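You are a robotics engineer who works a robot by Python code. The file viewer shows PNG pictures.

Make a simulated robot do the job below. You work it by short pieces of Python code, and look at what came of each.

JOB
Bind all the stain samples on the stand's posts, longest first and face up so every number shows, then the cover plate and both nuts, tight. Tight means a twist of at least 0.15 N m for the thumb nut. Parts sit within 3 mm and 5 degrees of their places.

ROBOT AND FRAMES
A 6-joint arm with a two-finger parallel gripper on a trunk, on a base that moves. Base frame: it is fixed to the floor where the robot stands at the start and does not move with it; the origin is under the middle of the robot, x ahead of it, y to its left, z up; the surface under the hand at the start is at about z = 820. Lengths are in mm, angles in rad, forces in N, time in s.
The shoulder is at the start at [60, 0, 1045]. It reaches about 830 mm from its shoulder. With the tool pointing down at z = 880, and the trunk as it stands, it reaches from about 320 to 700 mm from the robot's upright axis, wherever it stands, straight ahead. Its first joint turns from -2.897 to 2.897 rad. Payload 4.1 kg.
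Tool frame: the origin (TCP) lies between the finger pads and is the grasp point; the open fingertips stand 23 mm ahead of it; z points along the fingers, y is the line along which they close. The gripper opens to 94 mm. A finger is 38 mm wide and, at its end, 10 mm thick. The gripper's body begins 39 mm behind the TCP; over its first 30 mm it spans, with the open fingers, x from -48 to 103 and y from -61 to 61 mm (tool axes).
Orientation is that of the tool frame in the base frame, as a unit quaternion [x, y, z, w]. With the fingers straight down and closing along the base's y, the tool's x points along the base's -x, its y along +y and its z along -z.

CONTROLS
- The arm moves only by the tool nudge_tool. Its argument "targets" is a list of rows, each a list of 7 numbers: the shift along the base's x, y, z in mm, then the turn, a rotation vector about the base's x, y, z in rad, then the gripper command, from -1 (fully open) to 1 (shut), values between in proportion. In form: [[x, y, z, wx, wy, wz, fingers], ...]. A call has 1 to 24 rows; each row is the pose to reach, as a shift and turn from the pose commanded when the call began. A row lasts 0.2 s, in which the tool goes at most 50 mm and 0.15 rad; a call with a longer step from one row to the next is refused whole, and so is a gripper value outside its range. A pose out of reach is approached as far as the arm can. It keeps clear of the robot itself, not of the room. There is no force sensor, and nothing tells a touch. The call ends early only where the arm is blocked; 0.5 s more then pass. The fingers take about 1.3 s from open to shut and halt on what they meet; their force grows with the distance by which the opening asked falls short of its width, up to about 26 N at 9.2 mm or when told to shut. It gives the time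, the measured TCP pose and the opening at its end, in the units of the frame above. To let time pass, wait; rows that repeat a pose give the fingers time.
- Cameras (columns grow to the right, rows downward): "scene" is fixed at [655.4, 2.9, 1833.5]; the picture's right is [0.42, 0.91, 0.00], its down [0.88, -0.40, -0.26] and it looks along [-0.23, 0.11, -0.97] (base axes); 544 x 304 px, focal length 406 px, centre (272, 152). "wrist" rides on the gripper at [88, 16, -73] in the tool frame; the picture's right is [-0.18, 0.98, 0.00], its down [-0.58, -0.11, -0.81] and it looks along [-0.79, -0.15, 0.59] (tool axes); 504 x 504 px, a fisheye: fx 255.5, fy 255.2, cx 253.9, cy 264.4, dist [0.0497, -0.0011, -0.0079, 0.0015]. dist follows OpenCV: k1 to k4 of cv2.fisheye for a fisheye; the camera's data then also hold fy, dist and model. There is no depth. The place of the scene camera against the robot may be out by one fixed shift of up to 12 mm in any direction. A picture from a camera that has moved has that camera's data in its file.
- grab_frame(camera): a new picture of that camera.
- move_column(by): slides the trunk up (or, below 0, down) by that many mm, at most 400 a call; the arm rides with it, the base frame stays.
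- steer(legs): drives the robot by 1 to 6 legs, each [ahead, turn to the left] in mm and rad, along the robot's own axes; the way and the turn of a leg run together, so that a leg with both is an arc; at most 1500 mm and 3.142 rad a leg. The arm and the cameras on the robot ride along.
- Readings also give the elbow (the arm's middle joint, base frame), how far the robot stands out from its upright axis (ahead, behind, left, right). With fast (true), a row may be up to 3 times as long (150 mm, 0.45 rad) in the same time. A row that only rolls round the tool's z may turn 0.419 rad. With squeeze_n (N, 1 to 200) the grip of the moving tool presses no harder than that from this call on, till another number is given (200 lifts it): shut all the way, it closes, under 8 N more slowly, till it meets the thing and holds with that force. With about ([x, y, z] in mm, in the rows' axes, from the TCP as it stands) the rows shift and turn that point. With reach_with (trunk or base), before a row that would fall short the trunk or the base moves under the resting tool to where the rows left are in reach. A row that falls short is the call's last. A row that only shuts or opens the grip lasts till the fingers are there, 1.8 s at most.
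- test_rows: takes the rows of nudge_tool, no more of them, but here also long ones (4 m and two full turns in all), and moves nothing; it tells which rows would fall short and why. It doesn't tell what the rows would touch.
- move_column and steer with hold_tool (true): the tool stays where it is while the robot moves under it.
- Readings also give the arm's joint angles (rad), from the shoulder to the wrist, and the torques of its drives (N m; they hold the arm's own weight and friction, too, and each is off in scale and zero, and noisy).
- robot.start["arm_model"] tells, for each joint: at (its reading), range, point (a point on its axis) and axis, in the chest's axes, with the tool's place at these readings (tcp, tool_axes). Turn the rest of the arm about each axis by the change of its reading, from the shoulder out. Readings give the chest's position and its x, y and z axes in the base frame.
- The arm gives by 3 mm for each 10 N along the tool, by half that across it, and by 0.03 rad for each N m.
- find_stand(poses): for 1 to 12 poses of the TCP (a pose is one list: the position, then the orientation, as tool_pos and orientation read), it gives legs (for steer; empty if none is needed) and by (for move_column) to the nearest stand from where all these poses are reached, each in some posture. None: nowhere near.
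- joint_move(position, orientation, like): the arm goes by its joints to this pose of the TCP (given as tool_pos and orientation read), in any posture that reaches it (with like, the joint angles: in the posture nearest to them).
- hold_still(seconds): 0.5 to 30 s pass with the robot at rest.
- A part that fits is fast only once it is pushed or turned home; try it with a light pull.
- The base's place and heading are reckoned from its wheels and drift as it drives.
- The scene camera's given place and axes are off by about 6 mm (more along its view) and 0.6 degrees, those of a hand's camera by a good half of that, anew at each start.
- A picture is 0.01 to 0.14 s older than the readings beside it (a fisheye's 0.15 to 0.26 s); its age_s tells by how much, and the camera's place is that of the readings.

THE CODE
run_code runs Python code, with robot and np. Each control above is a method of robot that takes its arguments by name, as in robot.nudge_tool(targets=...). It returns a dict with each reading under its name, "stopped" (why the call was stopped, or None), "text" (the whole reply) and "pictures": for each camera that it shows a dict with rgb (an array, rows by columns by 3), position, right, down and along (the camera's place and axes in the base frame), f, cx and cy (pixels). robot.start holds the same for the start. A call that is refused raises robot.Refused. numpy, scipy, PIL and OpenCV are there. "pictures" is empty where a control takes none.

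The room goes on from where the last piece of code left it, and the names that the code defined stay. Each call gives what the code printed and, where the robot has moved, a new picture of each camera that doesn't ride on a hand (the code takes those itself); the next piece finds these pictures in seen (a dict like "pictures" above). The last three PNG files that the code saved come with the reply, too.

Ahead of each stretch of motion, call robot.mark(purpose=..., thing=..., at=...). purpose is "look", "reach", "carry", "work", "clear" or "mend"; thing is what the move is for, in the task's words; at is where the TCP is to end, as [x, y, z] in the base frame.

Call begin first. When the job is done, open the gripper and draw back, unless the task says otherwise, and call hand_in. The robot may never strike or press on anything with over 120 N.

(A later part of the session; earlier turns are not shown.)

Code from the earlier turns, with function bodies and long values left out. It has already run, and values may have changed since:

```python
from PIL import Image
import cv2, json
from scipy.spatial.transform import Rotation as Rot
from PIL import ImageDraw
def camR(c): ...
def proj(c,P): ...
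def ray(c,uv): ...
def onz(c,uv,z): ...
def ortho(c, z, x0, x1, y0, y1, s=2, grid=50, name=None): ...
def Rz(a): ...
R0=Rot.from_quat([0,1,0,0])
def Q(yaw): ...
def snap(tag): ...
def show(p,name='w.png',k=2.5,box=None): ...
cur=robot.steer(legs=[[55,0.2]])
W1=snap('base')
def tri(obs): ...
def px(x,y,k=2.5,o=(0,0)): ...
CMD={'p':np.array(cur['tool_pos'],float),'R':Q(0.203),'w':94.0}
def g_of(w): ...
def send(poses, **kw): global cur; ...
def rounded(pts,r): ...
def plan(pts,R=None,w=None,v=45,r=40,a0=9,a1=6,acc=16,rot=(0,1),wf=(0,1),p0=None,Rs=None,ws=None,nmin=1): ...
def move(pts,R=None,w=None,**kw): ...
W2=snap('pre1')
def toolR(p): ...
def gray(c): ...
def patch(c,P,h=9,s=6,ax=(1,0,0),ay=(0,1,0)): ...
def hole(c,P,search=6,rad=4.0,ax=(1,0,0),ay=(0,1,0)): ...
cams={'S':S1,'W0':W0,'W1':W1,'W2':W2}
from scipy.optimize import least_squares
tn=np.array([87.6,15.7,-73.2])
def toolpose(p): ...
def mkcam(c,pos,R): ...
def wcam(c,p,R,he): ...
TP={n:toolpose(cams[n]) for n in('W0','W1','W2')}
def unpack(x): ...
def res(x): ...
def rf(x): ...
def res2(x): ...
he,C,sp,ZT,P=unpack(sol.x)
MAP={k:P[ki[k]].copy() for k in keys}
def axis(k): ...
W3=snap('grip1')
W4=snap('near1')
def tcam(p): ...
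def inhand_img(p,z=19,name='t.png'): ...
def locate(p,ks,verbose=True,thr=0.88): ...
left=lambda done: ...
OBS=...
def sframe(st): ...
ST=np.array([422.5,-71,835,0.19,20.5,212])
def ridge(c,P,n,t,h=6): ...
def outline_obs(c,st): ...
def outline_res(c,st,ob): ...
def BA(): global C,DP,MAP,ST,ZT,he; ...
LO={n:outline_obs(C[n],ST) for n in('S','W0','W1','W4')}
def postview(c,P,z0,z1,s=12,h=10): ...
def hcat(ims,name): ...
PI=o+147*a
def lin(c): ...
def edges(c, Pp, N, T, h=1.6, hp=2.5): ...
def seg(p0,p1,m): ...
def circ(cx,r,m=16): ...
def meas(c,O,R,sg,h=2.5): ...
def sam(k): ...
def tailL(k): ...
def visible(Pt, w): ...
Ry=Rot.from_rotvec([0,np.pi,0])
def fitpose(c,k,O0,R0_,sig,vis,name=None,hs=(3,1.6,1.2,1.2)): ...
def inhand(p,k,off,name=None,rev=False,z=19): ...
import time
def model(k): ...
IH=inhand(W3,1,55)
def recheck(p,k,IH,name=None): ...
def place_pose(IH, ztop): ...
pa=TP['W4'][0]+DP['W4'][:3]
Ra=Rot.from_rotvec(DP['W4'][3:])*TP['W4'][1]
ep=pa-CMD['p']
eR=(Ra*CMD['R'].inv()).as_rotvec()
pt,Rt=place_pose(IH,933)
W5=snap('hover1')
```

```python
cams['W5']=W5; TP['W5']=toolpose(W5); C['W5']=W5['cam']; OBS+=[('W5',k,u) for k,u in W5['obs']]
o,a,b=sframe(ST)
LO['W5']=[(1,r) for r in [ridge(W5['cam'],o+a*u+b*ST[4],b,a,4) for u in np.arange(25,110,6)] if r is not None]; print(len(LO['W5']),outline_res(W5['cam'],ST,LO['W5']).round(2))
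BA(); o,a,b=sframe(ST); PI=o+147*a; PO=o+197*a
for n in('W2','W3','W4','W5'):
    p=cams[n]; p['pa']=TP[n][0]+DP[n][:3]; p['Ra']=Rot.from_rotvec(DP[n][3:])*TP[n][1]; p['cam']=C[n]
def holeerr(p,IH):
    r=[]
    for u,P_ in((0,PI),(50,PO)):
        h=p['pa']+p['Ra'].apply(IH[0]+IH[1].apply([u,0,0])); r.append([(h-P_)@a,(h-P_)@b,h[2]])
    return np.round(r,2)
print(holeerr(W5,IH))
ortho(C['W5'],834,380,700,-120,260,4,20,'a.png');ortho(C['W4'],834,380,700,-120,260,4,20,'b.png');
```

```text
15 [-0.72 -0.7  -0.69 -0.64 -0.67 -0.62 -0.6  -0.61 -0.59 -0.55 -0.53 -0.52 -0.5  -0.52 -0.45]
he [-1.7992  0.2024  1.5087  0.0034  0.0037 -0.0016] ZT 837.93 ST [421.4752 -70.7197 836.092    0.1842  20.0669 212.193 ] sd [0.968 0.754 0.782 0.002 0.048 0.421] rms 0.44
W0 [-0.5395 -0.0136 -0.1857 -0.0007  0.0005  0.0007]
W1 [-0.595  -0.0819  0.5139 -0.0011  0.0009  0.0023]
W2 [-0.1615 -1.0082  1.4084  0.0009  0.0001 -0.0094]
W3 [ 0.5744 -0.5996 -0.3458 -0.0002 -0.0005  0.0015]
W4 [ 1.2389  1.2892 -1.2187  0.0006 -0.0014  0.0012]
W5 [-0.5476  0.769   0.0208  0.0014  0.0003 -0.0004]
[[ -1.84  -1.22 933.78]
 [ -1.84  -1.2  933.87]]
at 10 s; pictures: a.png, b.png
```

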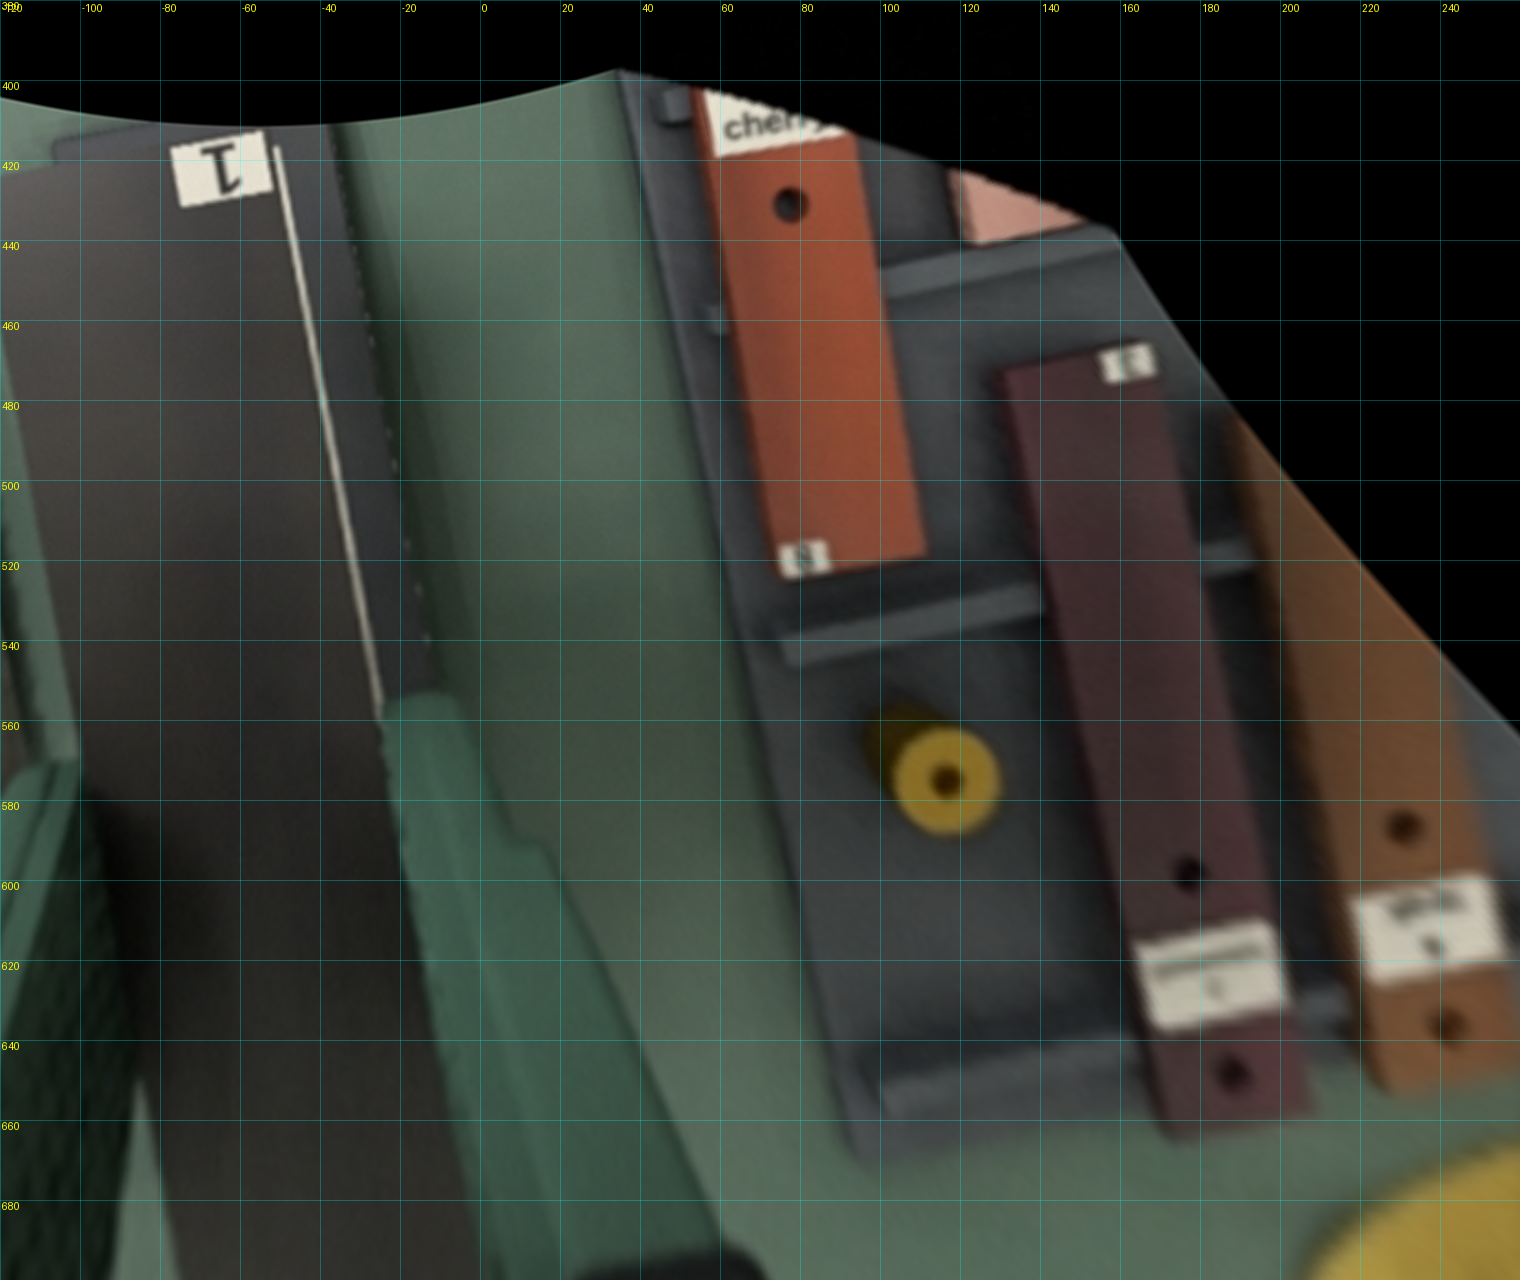

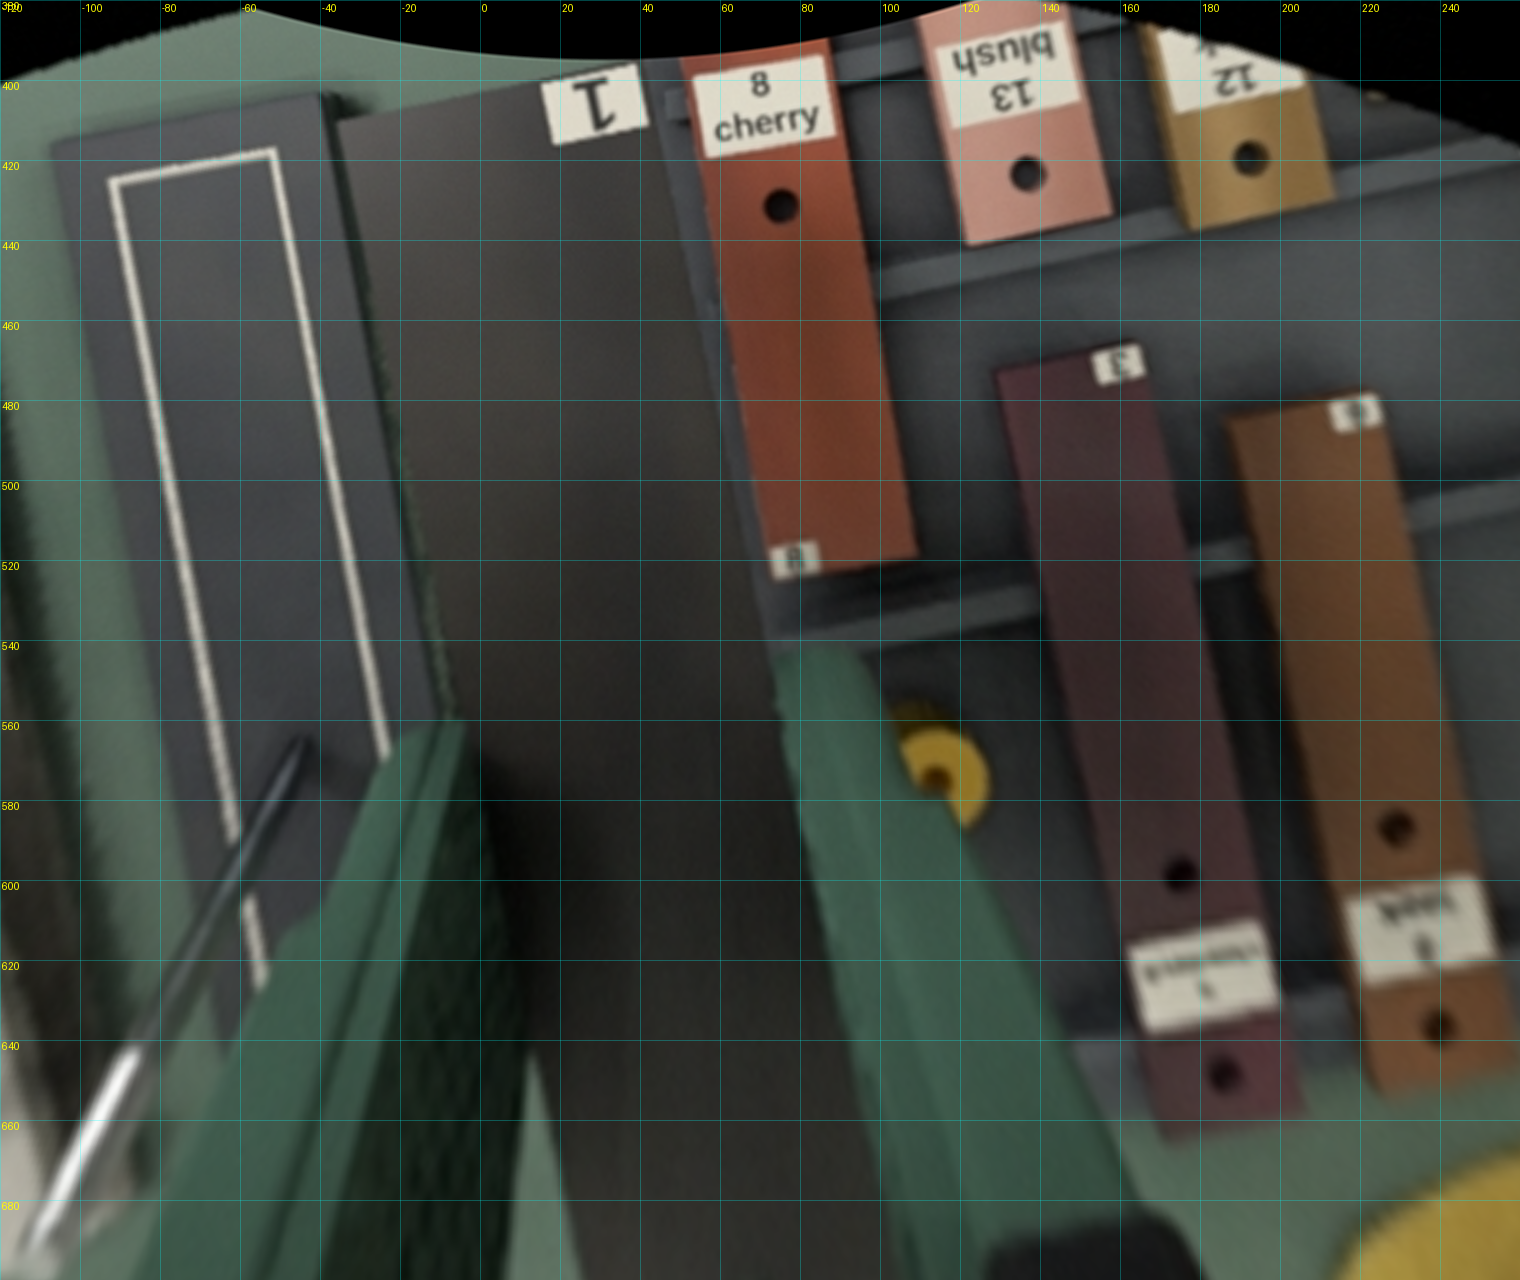

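```python
def occl(Pt,w,IHk=None,m=1.5):
    # True where tool-frame point is hidden (or near hidden) by gripper or held part
    c0=tn+he[:3]; d=Pt-c0; hid=d[:,2]<=1
    dz=np.maximum(d[:,2],1e-3)
    hid|=(c0[0]+(-39-c0[2])/dz*d[:,0]<28.5)&(np.abs(c0[1]+(-39-c0[2])/dz*d[:,1])<75)
    for z in np.linspace(-39,25,40):
        q=c0+((z-c0[2])/dz)[:,None]*d; ay=np.abs(q[:,1])
        hid|=(np.abs(q[:,0])<21+m)&(ay>w/2-m)&(ay<w/2+m+(12.5 if z>3 else 19))&(z<Pt[:,2])
    if IHk is not None:
        (O,R),k=IHk; nz=R.apply([0,0,1]); t=((O-c0)@nz)/(d@nz); q=R.inv().apply(c0+t[:,None]*d-O)
        hid|=(q[:,0]>-tailL(k)-m-1)&(q[:,0]<64+m)&(np.abs(q[:,1])<18+m)
    return hid
def insample(c,U,k,m=3):
    O,R=sam(k); out=np.zeros(len(U),bool)
    for dz in(0,-4,-12):
        q=R.inv().apply(onz(c,U,O[2]+dz)-O); out|=(q[:,0]>-tailL(k)-m)&(q[:,0]<64+m)&(np.abs(q[:,1])<18+m)
    return out
TA=np.array([np.cos(.215),np.sin(.215),0]); TB=np.array([-TA[1],TA[0],0])
def edgemap(p,IHk,w,rest,stack=0):
    c=p['cam']; g=cv2.GaussianBlur(lin(c),(0,0),0.8)
    gx=cv2.Sobel(g,cv2.CV_32F,1,0)/8; gy=cv2.Sobel(g,cv2.CV_32F,0,1)/8
    ch=np.argmax(gx**2+gy**2,-1)[...,None]; gx=np.take_along_axis(gx,ch,-1)[...,0]; gy=np.take_along_axis(gy,ch,-1)[...,0]
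    E=cv2.Canny((gx*20).astype(np.int16),(gy*20).astype(np.int16),50,80,L2gradient=True)
    v,u=np.nonzero(E); U=np.stack([u,v],1).astype(float); n=np.stack([gx[v,u],gy[v,u]],1); n/=np.linalg.norm(n,axis=1,keepdims=True)
    ok=(np.hypot(*(U-(253.9,264.4)).T)<262)&(u>5)&(u<498)&(v>4)&(ray(c,U)[:,2]<-0.3); U,n=U[ok],n[ok]
    z=np.full(len(U),820.); dz=np.full(len(U),25.)
    q=onz(c,U,828); ut,vt=q@TA,q@TB
    tray=(vt>-66)&(ut>325)&(ut<682); z[tray]=831; dz[tray]=4
    nb=np.linalg.norm((onz(c,U,840)-MAP[('nB',0)])[:,:2],axis=1)<14.5; z[nb]=MAP[('nB',0)][2]; dz[nb]=1.5
    q=onz(c,U,ST[2])-o; us,vs=q@a,q@b
    cl=(vs<-45); z[cl]=845; dz[cl]=15
    sd=(us>-14)&(us<226)&(np.abs(vs)<36); z[sd]=ST[2]; dz[sd]=0.7
    Pw=onz(c,U,z); ok=~occl(p['Ra'].inv().apply(Pw-p['pa']),w,IHk)
    for k in rest: ok&=~insample(c,U,k)
    ok&=~(sd&(np.abs(vs)<24)&(us>-3)&(us<215))
    U,n,z,dz,Pw=U[ok],n[ok],z[ok],dz[ok],Pw[ok]
    T=onz(c,U+0.2*np.stack([-n[:,1],n[:,0]],1),z)-Pw; T/=np.linalg.norm(T,axis=1,keepdims=True); N=np.stack([T[:,1],-T[:,0],0*z],1)
    for it in range(2):
        U,n_,st=edges(c,Pw,N,T,0,2.5); Pw=onz(c,U,z)
    U2,_,st=edges(c,Pw,N,T,0,2.5); ok=(st>3.5)&(np.linalg.norm(U2-U,axis=1)<0.08)
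    return dict(P=Pw[ok],N=N[ok],T=T[ok],dP=(onz(c,U,z+dz)-Pw)[ok],st=st[ok])
EM=edgemap(W5,(IH,1),36,range(2,18)); print(len(EM['P']))
def locE(p,IHk,w,EM_=None,name=None,verbose=True):
    E=EM if EM_ is None else EM_
    p0,R_=toolpose(p); x=np.zeros(6); sig=np.array([1.2,1.2,1.2,.002,.002,.004])
    cam=lambda x: wcam(p,p0+x[:3],Rot.from_rotvec(x[3:])*R_,he)
    uv=proj(cam(x),E['P']); ok=~occl(R_.inv().apply(E['P']-p0),w,IHk,2.5)&(np.hypot(*(uv-(253.9,264.4)).T)<262)&(uv[:,0]>6)&(uv[:,0]<497)&(uv[:,1]>5)
    Pw,N,T,dP,s0=[E[k][ok] for k in('P','N','T','dP','st')]
    for hp in(5,3.5,2.5,2.5,2.5):
        c=cam(x); U,n,st=edges(c,Pw,N,T,0,hp); g=(st>0.55*s0)&(st<1.8*s0) if hp<3 else st>0.4*s0
        sg=np.sqrt((0.1+1.5/np.maximum(st,1))**2+((proj(c,Pw+dP)-proj(c,Pw))*n).sum(1)**2)[g]*2
        rs=lambda x: np.r_[((proj(cam(x),Pw[g])-U[g])*n[g]).sum(1)/sg,x/sig]
        s=least_squares(rs,x,loss='cauchy',f_scale=0.6 if hp<3 else 2,x_scale=sig); x=s.x
    p['pa'],p['Ra'],p['cam']=p0+x[:3],Rot.from_rotvec(x[3:])*R_,cam(x)
    if verbose: print('locE',g.sum(),'med %.2f px'%np.median(np.abs(s.fun[:-6]*sg)),'d',x.round(4),'act-cmd',(p['pa']-CMD['p']).round(2),(p['Ra']*CMD['R'].inv()).as_rotvec().round(4))
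    if name:
        I=Image.fromarray(p['rgb'][:360]).resize((1512,1080),Image.BICUBIC); d=ImageDraw.Draw(I)
        for u in (proj(p['cam'],Pw[g])+.5)*3: d.point([u[0],u[1]],fill='red'); d.point([u[0]+1,u[1]],fill='red')
        I.save(name)
    return p
t=locE(dict(W5),(IH,1),36); print(holeerr(t,IH))
tgt=CMD['p']+1.84*a+1.22*b+[0,0,-4.5]
send([(tgt+[0,0,2],CMD['R'],0),(tgt,CMD['R'],0)])
time.sleep(0.2); W6=snap('hover1b'); locE(W6,(IH,1),36,name='a.png'); print(holeerr(W6,IH)); t=locate(dict(W6),left([1])); print(holeerr(t,IH)); recheck(W6,1,IH)
```

```text
3533
locE 3486 med 0.01 px d [-0.5462  0.7693  0.0201  0.0014  0.0003 -0.0004] act-cmd [ 0.55 -1.32  0.62] [ 0.0041 -0.0008  0.0023]
[[ -1.84  -1.22 933.78]
 [ -1.84  -1.2  933.87]]
t 10.2 rows 2 cmd [511.7 -52.7 947.5] err [ 0.5 -2.4  0.2] [0.004 0.001 0.004] w 34.8 stopped None
locE 3250 med 0.15 px d [ 1.5517 -0.0344  1.405  -0.0026 -0.0003 -0.0014] act-cmd [ 2.04 -2.17  0.94] [ 0.0008 -0.0009  0.0028]
[[  1.31  -1.15 929.57]
 [  1.31  -1.1  929.63]]
locate hover1b 5 pts rms 0.07 px d [ 1.5914  0.0204  0.6724 -0.0002 -0.0003 -0.0018] act-cmd [ 2.08 -2.12  0.21] [ 0.0033 -0.0008  0.0024]
[[  1.36  -1.08 928.86]
 [  1.36  -1.05 928.94]]
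recheck [-0.12  0.16  0.01] [-0.0004  0.0071  0.0016] res 0.08
at 10 s; pictures: scene, a.png
```

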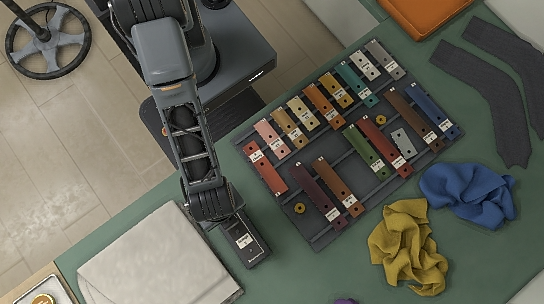

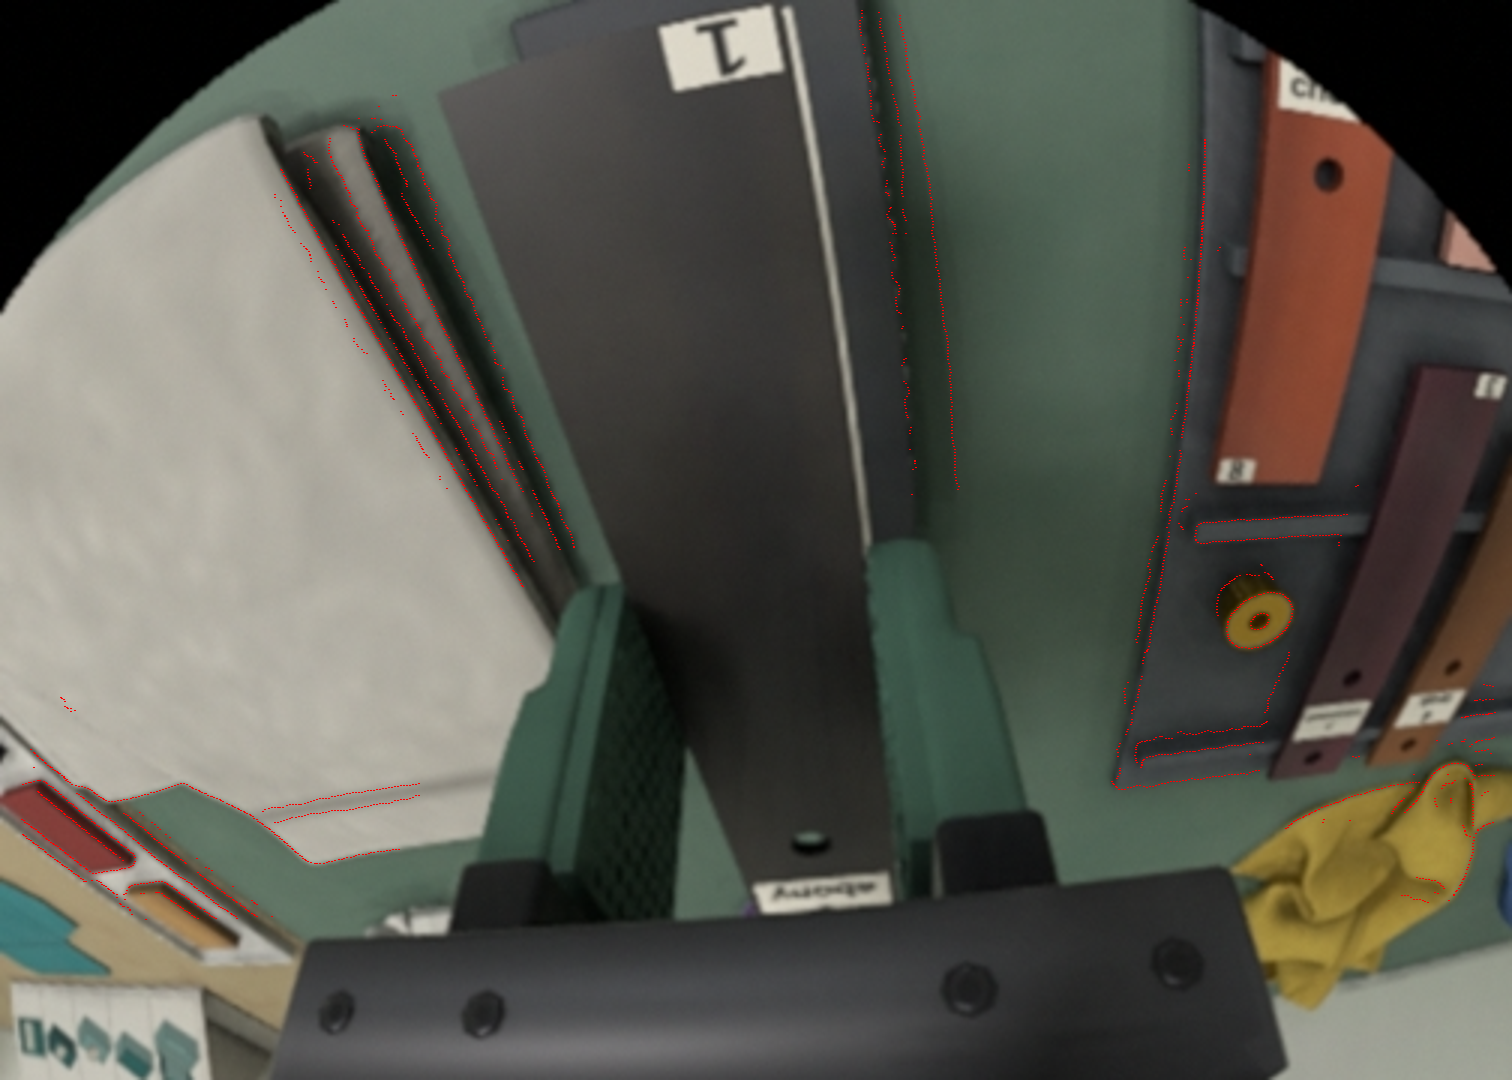

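```python
AM=robot.start['arm_model']
def fk(j):
    p=np.array(AM['tcp'],float); R=Rot.from_matrix(np.array(AM['tool_axes']).T)
    for i in range(6,-1,-1):
        ax=np.array(AM['axis'][i]); 
        if not ax.any(): continue
        r=Rot.from_rotvec(ax/np.linalg.norm(ax)*(j[i]-AM['at'][i])); c=np.array(AM['point'][i]); p=c+r.apply(p-c); R=r*R
    Rc=Rz(0.203); return np.array([52.4,4.6,1045.0])+Rc.apply(p),Rc*R
def ik(p,R,j0):
    idx=[0,1,3,4,5,6]
    def f(x):
        j=np.zeros(7); j[idx]=x; q,Rq=fk(j); return np.r_[q-p,300*(Rq*R.inv()).as_rotvec()]
    j=np.zeros(7); j[idx]=least_squares(f,np.array(j0)[idx]).x; return j
for p in(W1,W2,W3,W4,W5,W6):
    q,R=fk(p['j']); t0,_=toolpose(p); print(p['tag'],p['j'],'fk',q.round(1),'tcp',p['tcp'],'camtcp',(2*t0-p['tcp']).round(1),'vis',p.get('pa',np.zeros(3)).round(1))
print('cmd',ik(CMD['p'],CMD['R'],W6['j']).round(4),'vis',ik(W6['pa'],W6['Ra'],W6['j']).round(4))
for i in range(3):
    time.sleep(0.5); t=snap('x'); print(t['position'],t['age_s']); locE(t,(IH,1),36); print(holeerr(t,IH)[0])
print(cur['text'])
```

```text
base [-0.682, 0.047, 0.0, 1.843, 0.0, 1.253, 0.682] fk [ 353.1  312.1 1106.9] tcp [ 352.   314.  1106.9] camtcp [ 354.2  313.3 1106.9] vis [0. 0. 0.]
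pre1 [-0.349, 0.586, 0.0, 1.733, 0.0, 0.826, 0.339] fk [514.6 265.  905.5] tcp [515.1 266.4 905.8] camtcp [513.5 266.3 905.1] vis [514.1 265.4 906.8]
grip1 [-0.344, 0.693, 0.0, 1.721, 0.002, 0.73, 0.325] fk [519.3 265.4 857.6] tcp [518.  265.9 857.3] camtcp [518.6 266.4 858.1] vis [518.9 265.5 857.4]
near1 [0.147, 0.241, 0.0, 2.072, 0.0, 0.829, -0.148] fk [493.   37.9 961.6] tcp [492.4  39.4 960.8] camtcp [493.2  38.6 961.5] vis [494.   40.3 959.9]
hover1 [0.386, 0.325, 0.0, 1.984, 0.0, 0.836, -0.367] fk [511.4 -57.5 952.4] tcp [511.2 -56.2 952.4] camtcp [511.1 -56.5 952.8] vis [510.6 -55.6 952.6]
hover1b [0.379, 0.337, 0.0, 1.983, 0.0, 0.826, -0.361] fk [512.9 -54.9 947.8] tcp [512.2 -55.1 947.7] camtcp [512.1 -54.7 946.4] vis [513.7 -54.9 948.5]
cmd [ 0.3732  0.3328  0.      1.9904 -0.0035  0.8213 -0.3486] vis [ 0.378   0.3368  0.      1.9808 -0.0021  0.8261 -0.3571]
[ 423.2  -55.5 1019.7] 0.229
locE 3242 med 0.16 px d [ 1.5297 -0.0395  1.4114 -0.0026 -0.0003 -0.0014] act-cmd [ 2.02 -2.18  0.95] [ 0.0009 -0.0009  0.0027]
[  1.28  -1.15 929.58]
[ 423.2  -55.5 1019.7] 0.229
locE 3247 med 0.16 px d [ 1.5182 -0.051   1.4075 -0.0026 -0.0004 -0.0013] act-cmd [ 2.   -2.19  0.94] [ 0.0009 -0.001   0.0029]
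[  1.27  -1.15 929.58]
[ 423.2  -55.5 1019.7] 0.229
locE 3241 med 0.15 px d [ 1.5324 -0.0332  1.4164 -0.0026 -0.0003 -0.0014] act-cmd [ 2.02 -2.17  0.95] [ 0.0008 -0.0009  0.0028]
[  1.29  -1.14 929.59]
clock: 10.2
tool_pos: [512.2, -55.1, 947.7]
orientation: [-0.092, 0.996, 0.001, -0.002]
gripper_width: 34.8
joint angles: [0.379, 0.337, 0.0, 1.983, 0.0, 0.826, -0.361]
joint torques: [-0.66, -13.38, 0.37, -6.93, 0.16, -0.01, 0.03]
elbow: [245.2, -8.2, 1327.7]
joints allow a turn about the tool's z of: [3.316, -2.618]
trunk travel left (down, up): [-475.0, 115.0]
robot x, y, heading: [50.8, 5.8, 0.203]
stands out: [494.0, 261.0, 289.0, 268.0]
chest position: [52.4, 4.5, 1045.0]
chest axes: [[0.9794, 0.2018, 0.0], [-0.2018, 0.9794, 0.0], [0.0, 0.0, 1.0]]
at 10 s; pictures: none, as the robot has not moved
```

```python
HIST=[]
def hov(k,IH,tag,name=None):
    time.sleep(0.15); p=snap(tag); p['cp']=CMD['p'].copy(); p['cR']=CMD['R']; locE(p,(IH,k),36,name=name); e=holeerr(p,IH); print('holes',e.tolist(),'j',cur['joint angles']); p['e']=e; HIST.append(p); return p
tgt=CMD['p']-1.3*a+1.12*b+[0,0,-0.5]
send([(tgt,CMD['R'],0)])
W7=hov(1,IH,'hover1c')
```

```text
t 10.7 rows 1 cmd [510.2 -51.9 947. ] err [ 0.7 -0.8  1.6] [ 0.004 -0.001  0.004] w 34.8 stopped None
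locE 3277 med 0.17 px d [ 1.4829 -1.4953 -0.7453 -0.0027 -0.0002 -0.0001] act-cmd [ 2.8  -2.38 -0.08] [ 0.0006 -0.001   0.0026]
holes [[0.72, -0.39, 928.06], [0.72, -0.35, 928.13]] j [0.379, 0.332, 0.0, 1.991, 0.0, 0.822, -0.36]
at 11 s; pictures: scene
```

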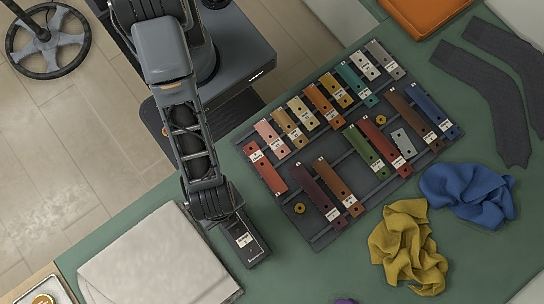

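```python
p0=CMD['p']-0.5*a+0.4*b
send([(p0+[0,0,-z],CMD['R'],0) for z in(1,3.5,7,10)])
W8=hov(1,IH,'in1'); recheck(W8,1,IH); show(W8,'a.png',3,(0,0,504,340)); print(cur['joint torques'])
```

```text
t 12.0 rows 4 cmd [509.6 -51.6 937. ] err [ 1.5 -1.3  2.9] [ 0.004 -0.009  0.006] w 34.8 stopped None
locE 3057 med 0.29 px d [ 0.0117 -0.2089  0.2363 -0.0029 -0.0011 -0.0017] act-cmd [ 1.01 -1.32  2.74] [ 0.0017 -0.0102  0.0034]
holes [[-1.18, 1.41, 921.38], [-1.18, 1.49, 921.91]] j [0.379, 0.344, 0.0, 2.004, 0.005, 0.787, -0.367]
recheck [-0.04 -0.51 -1.55] [ 0.0001 -0.0487  0.0053] res 0.19
[0.56, -10.81, 0.55, -5.37, -0.04, 0.13, 0.12]
at 12 s; pictures: scene, a.png
```

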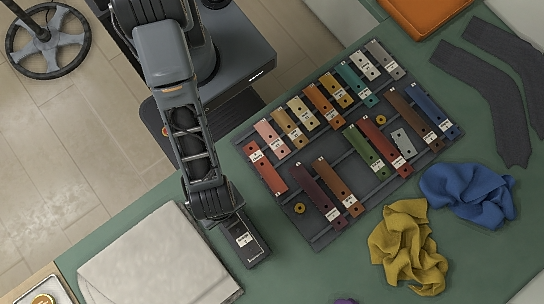

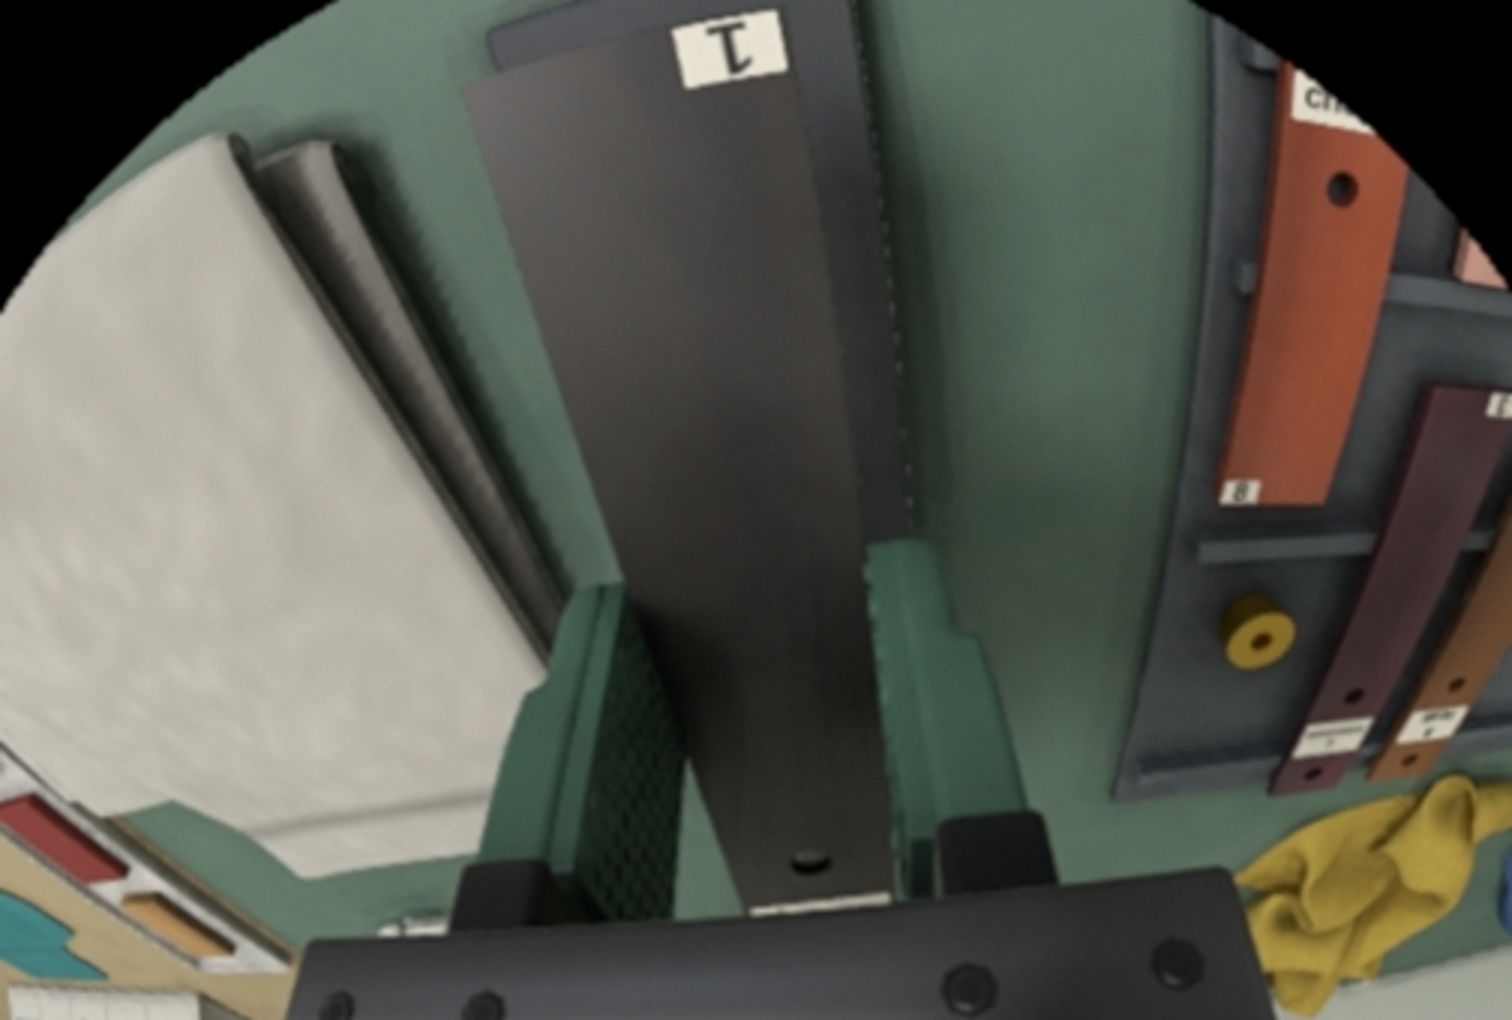

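```python
for pit in(-0.06,-0.09,-0.12):
    R_=Rot.from_rotvec([0,pit,0])*Ry
    O,R,n,e,sd=fitpose(tcam(W8),1,np.array([-54.6,0.2,18.9+55*pit]),R_,np.array([2,.5,2.5,.01,.04,.01]),lambda P:visible(P,36),'a.png')
    print(O.round(2),(R*Ry.inv()).as_rotvec().round(4),n,e,sd.round(3))
IHb=(O,R); print(holeerr(W8,IHb))
for x in(-19,0,19): print(x,(O+R.apply([O[0]-x,0,0])).round(2))
Sx=robot.grab_frame(camera='scene')['pictures']['scene']
Image.fromarray(Sx['rgb']).crop((220,215,270,270)).resize((1000,1100),Image.BICUBIC).save('s.png')
for p in(W5,W6,W7,W8): print(p['tag'],p['j'],ik(p['pa'],p['Ra'],p['j']).round(4),ik(p['cp'],p['cR'],p['j']).round(4) if 'cp' in p else '')
```

```text
[-54.82  -0.91  16.85] [ 0.0059 -0.0612  0.0103] 59 0.13720916279651527 [0.086 0.123 0.172 0.015 0.003 0.001]
[-54.45  -0.01  13.94] [-0.0016 -0.0854  0.0022] 63 0.1217797393936487 [0.093 0.076 0.111 0.009 0.003 0.001]
[-54.45  -0.    13.94] [-0.0013 -0.0855  0.0022] 63 0.10636003177417504 [0.093 0.075 0.113 0.009 0.003 0.001]
[[ -1.55   1.16 926.18]
 [ -1.77   1.05 930.79]]
-19 [-19.13   0.08  16.97]
0 [-0.2   0.12 18.59]
19 [18.73  0.16 20.21]
hover1 [0.386, 0.325, 0.0, 1.984, 0.0, 0.836, -0.367] [ 0.3824  0.3214  0.      1.9885  0.0022  0.8344 -0.3639] 
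hover1b [0.379, 0.337, 0.0, 1.983, 0.0, 0.826, -0.361] [ 0.378   0.3368  0.      1.9808 -0.0021  0.8261 -0.3571] 
hover1c [0.379, 0.332, 0.0, 1.991, 0.0, 0.822, -0.36] [ 0.3767  0.3375  0.      1.9853 -0.0024  0.8207 -0.3555] [ 0.3717  0.3296  0.      1.997  -0.0035  0.8179 -0.3471]
in1 [0.379, 0.344, 0.0, 2.004, 0.005, 0.787, -0.367] [ 0.3755  0.3412  0.      2.0066  0.0012  0.7869 -0.3576] [ 0.3712  0.348   0.      2.0064 -0.0036  0.79   -0.3465]
at 12 s; pictures: a.png, s.png
```

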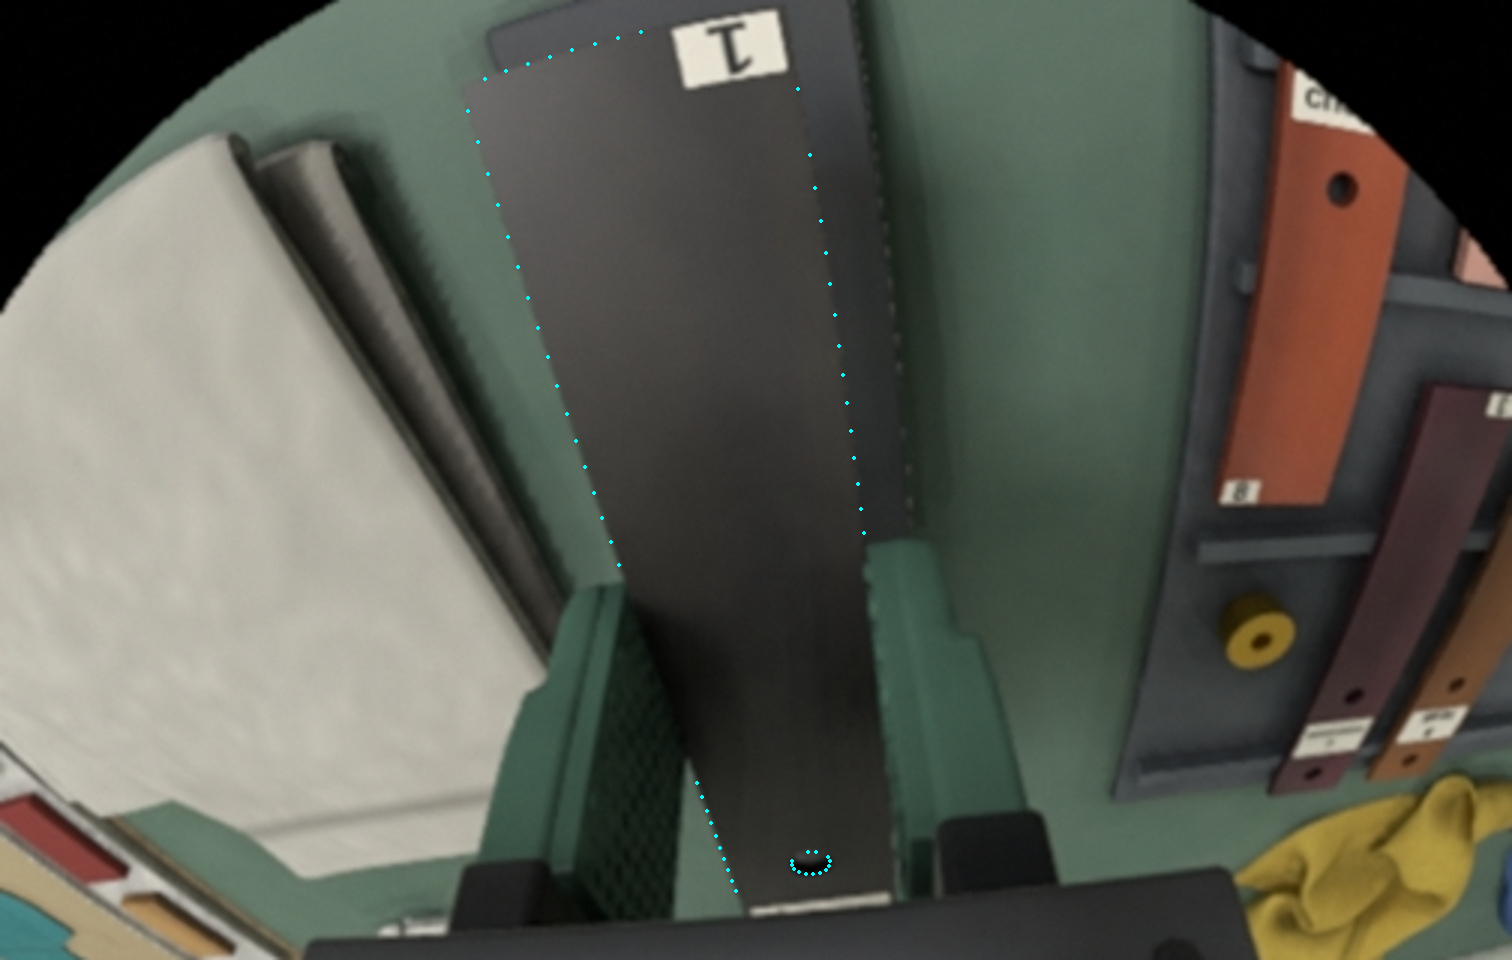

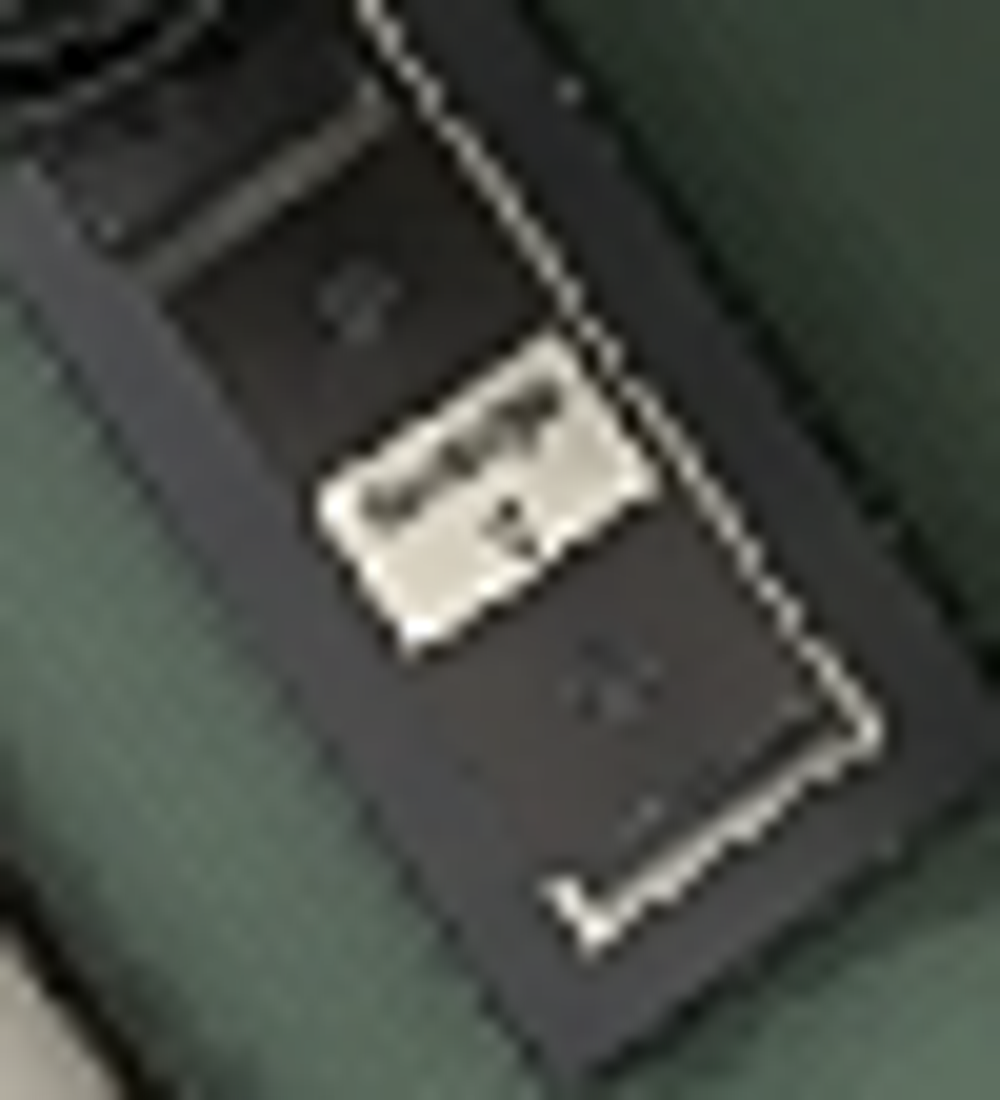

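```python
cur=robot.hold_still(seconds=0.5); print(cur['clock'],cur['tool_pos'],cur['joint angles'],cur['joint torques'])
W9=hov(1,IHb,'in1b'); print(W9['age_s'])
IHb=fitpose(tcam(W9),1,IHb[0],IHb[1],np.array([2,.5,2.5,.01,.04,.01]),lambda P:visible(P,36))[:2]; print(IHb[0].round(2),(IHb[1]*Ry.inv()).as_rotvec().round(4)); print(holeerr(W9,IHb))
```

```text
12.5 [511.1, -53.1, 939.7] [0.379, 0.344, 0.0, 2.004, 0.005, 0.787, -0.367] [-0.04, -10.58, 0.41, -5.55, -0.13, 0.21, 0.12]
locE 3065 med 0.31 px d [ 0.1769 -0.1409 -0.8301 -0.0034 -0.0006 -0.0002] act-cmd [ 1.15 -1.42  1.45] [ 0.0013 -0.0094  0.0047]
holes [[-1.44, 1.11, 924.85], [-1.64, 1.06, 929.42]] j [0.379, 0.344, 0.0, 2.004, 0.005, 0.787, -0.367]
0.214
[-54.68  -0.88  15.2 ] [ 0.0032 -0.0815  0.0113]
[[ -1.2    0.22 923.59]
 [ -1.39  -0.27 927.96]]
at 12 s; pictures: scene
```

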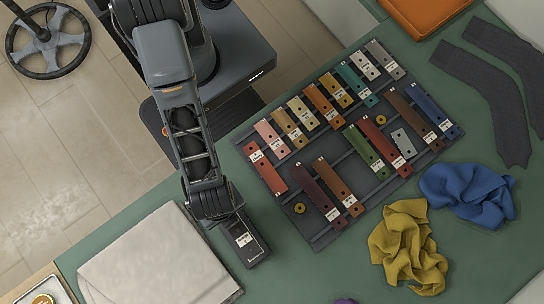

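```python
c=tcam(W7); O,R=IH; L=146
f=lambda sg,i: np.median(meas(c,O,R,sg,1.2)[:,i]).round(2)
print('tag',f(seg((-L+7.7,7),(-L+7.7,16),8),0)+L,f(seg((-L+1.5,6),(-L+6.5,6),6),1),f(seg((-L+1.5,17),(-L+6.5,17),6),1),f(seg((-L+.5,7),(-L+.5,16),8),0)+L,'label',f(seg((14.7,-12),(14.7,12),8),0),f(seg((17,-16.5),(26,-16.5),6),1),f(seg((17,16.5),(26,16.5),6),1))
def model(k):
    L=tailL(k); S_=[seg((-L,-15),(-L,3 if k<17 else 15),8),circ(0,4.15),circ(50,4.15),seg((64,-14),(64,14),8)]
    m=int((L+60)/4)
    S_+=[seg((-L+3,-18.05),(61,-18.05),m),seg((-L+10,18.05),(61,18.05),m)]
    if k<17: S_+=[seg((14.7,-13),(14.7,13),8),seg((35.5,-13),(35.5,13),8),seg((-L+7.7,7.5),(-L+7.7,15.5),6),seg((-L+2,5.9),(-L+6.3,5.9),6)]
    Pp,N,T=[np.concatenate(v) for v in zip(*S_)]
    keep=~((k<17)&(np.abs(Pp[:,1])>18)&(Pp[:,0]>12)&(Pp[:,0]<38))
    return Pp[keep],N[keep],T[keep]
for pit in(-0.08,-0.09,-0.10,-0.11,-0.12):
    R_=Rot.from_rotvec([0,pit,0])*Ry
    O,R,n,e,sd=fitpose(tcam(W9),1,np.array([-54.5,0.1,18.6+55*pit]),R_,np.array([1,.3,1.5,.01,.02,.004]),lambda P:visible(P,36),'a.png',hs=(1.5,1.2,1.2))
    print(O.round(2),(R*Ry.inv()).as_rotvec().round(4),n,round(e,3),holeerr(W9,(O,R)).tolist())
show(W9,'b.png',14,(235,265,305,310))
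```

```text
tag 7.800000000000011 5.95 17.47 0.5900000000000034 label 14.67 -16.29 16.19
[-54.23   0.26  12.81] [ 0.0827 -0.1095  0.0073] 75 0.149 [[-1.66, 1.37, 925.98], [-1.99, 1.29, 931.74]]
[-54.28   0.12  12.8 ] [ 0.0564 -0.1066  0.007 ] 75 0.166 [[-1.61, 1.23, 925.99], [-1.93, 1.09, 931.61]]
[-54.28   0.11  12.79] [ 0.055  -0.1063  0.007 ] 75 0.154 [[-1.61, 1.22, 926.0], [-1.93, 1.08, 931.61]]
[-54.29   0.09  12.77] [ 0.0498 -0.1057  0.007 ] 76 0.149 [[-1.6, 1.2, 926.02], [-1.92, 1.05, 931.6]]
[-54.27   0.12  12.78] [ 0.0579 -0.1069  0.0071] 75 0.152 [[-1.62, 1.23, 926.01], [-1.94, 1.1, 931.65]]
at 12 s; pictures: a.png, b.png
```

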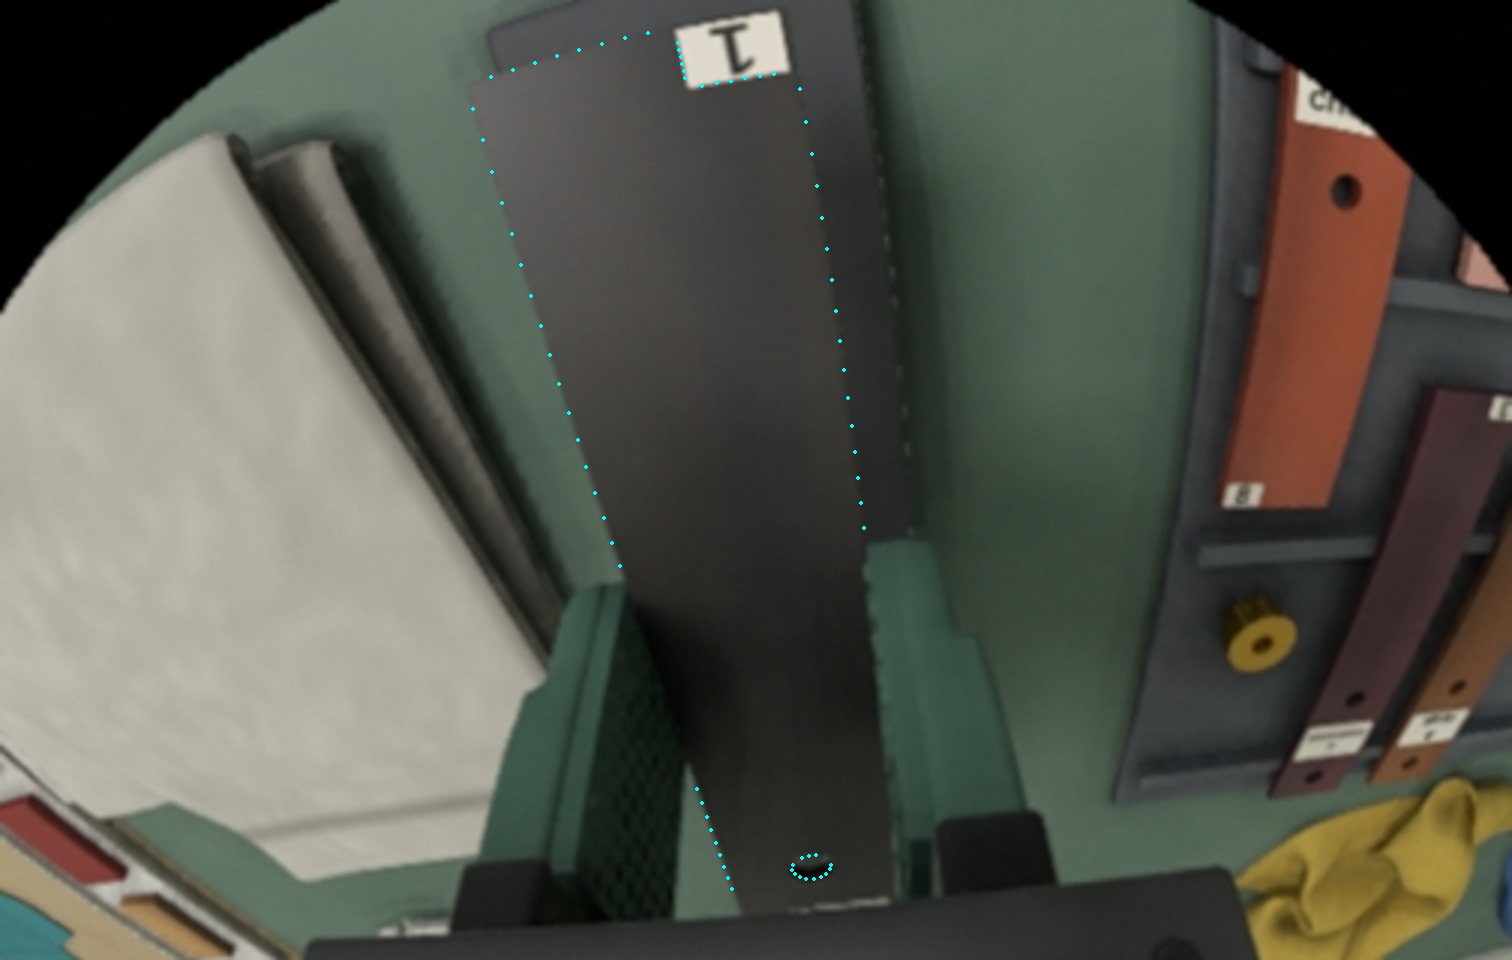

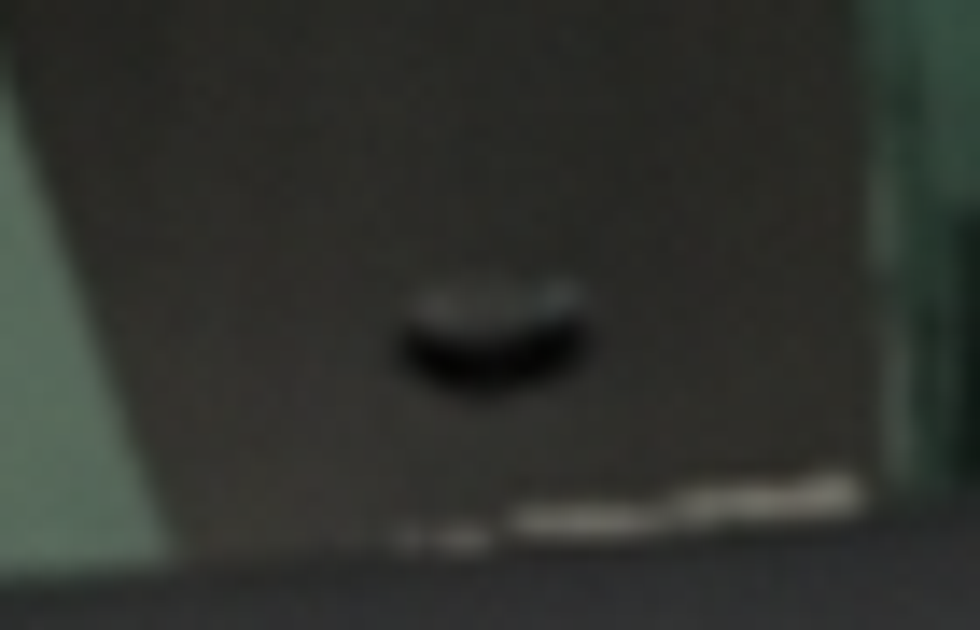

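```python
def settle(ps,n=2): return ps+[ps[-1]]*n
p=CMD['p'].copy(); q=p+70*b; q[2]=843.2
robot.mark(purpose='mend',thing='stain sample 1',at=q.tolist())
Rl=Q(0.19)
ps=plan([p+[0,0,24],q+[0,0,118],q+[0,0,14]],Rl,r=25,a0=5,a1=12,v=36,acc=12)
ps+=[(q+[0,0,z],Rl,0) for z in(8,3,0)]
send(ps+[(q,Rl,0)])
print(cur['joint torques'])
Wm=snap('mend'); show(Wm,'a.png',3,(0,0,504,340))
```

```text
t 14.9 rows 12 cmd [496.8  17.2 843.2] err [ 1.9 -1.   1.3] [0.001 0.01  0.002] w 34.8 stopped None
[-0.42, -12.75, 0.25, -4.5, -0.01, -0.34, 0.03]
at 15 s; pictures: scene, a.png
```

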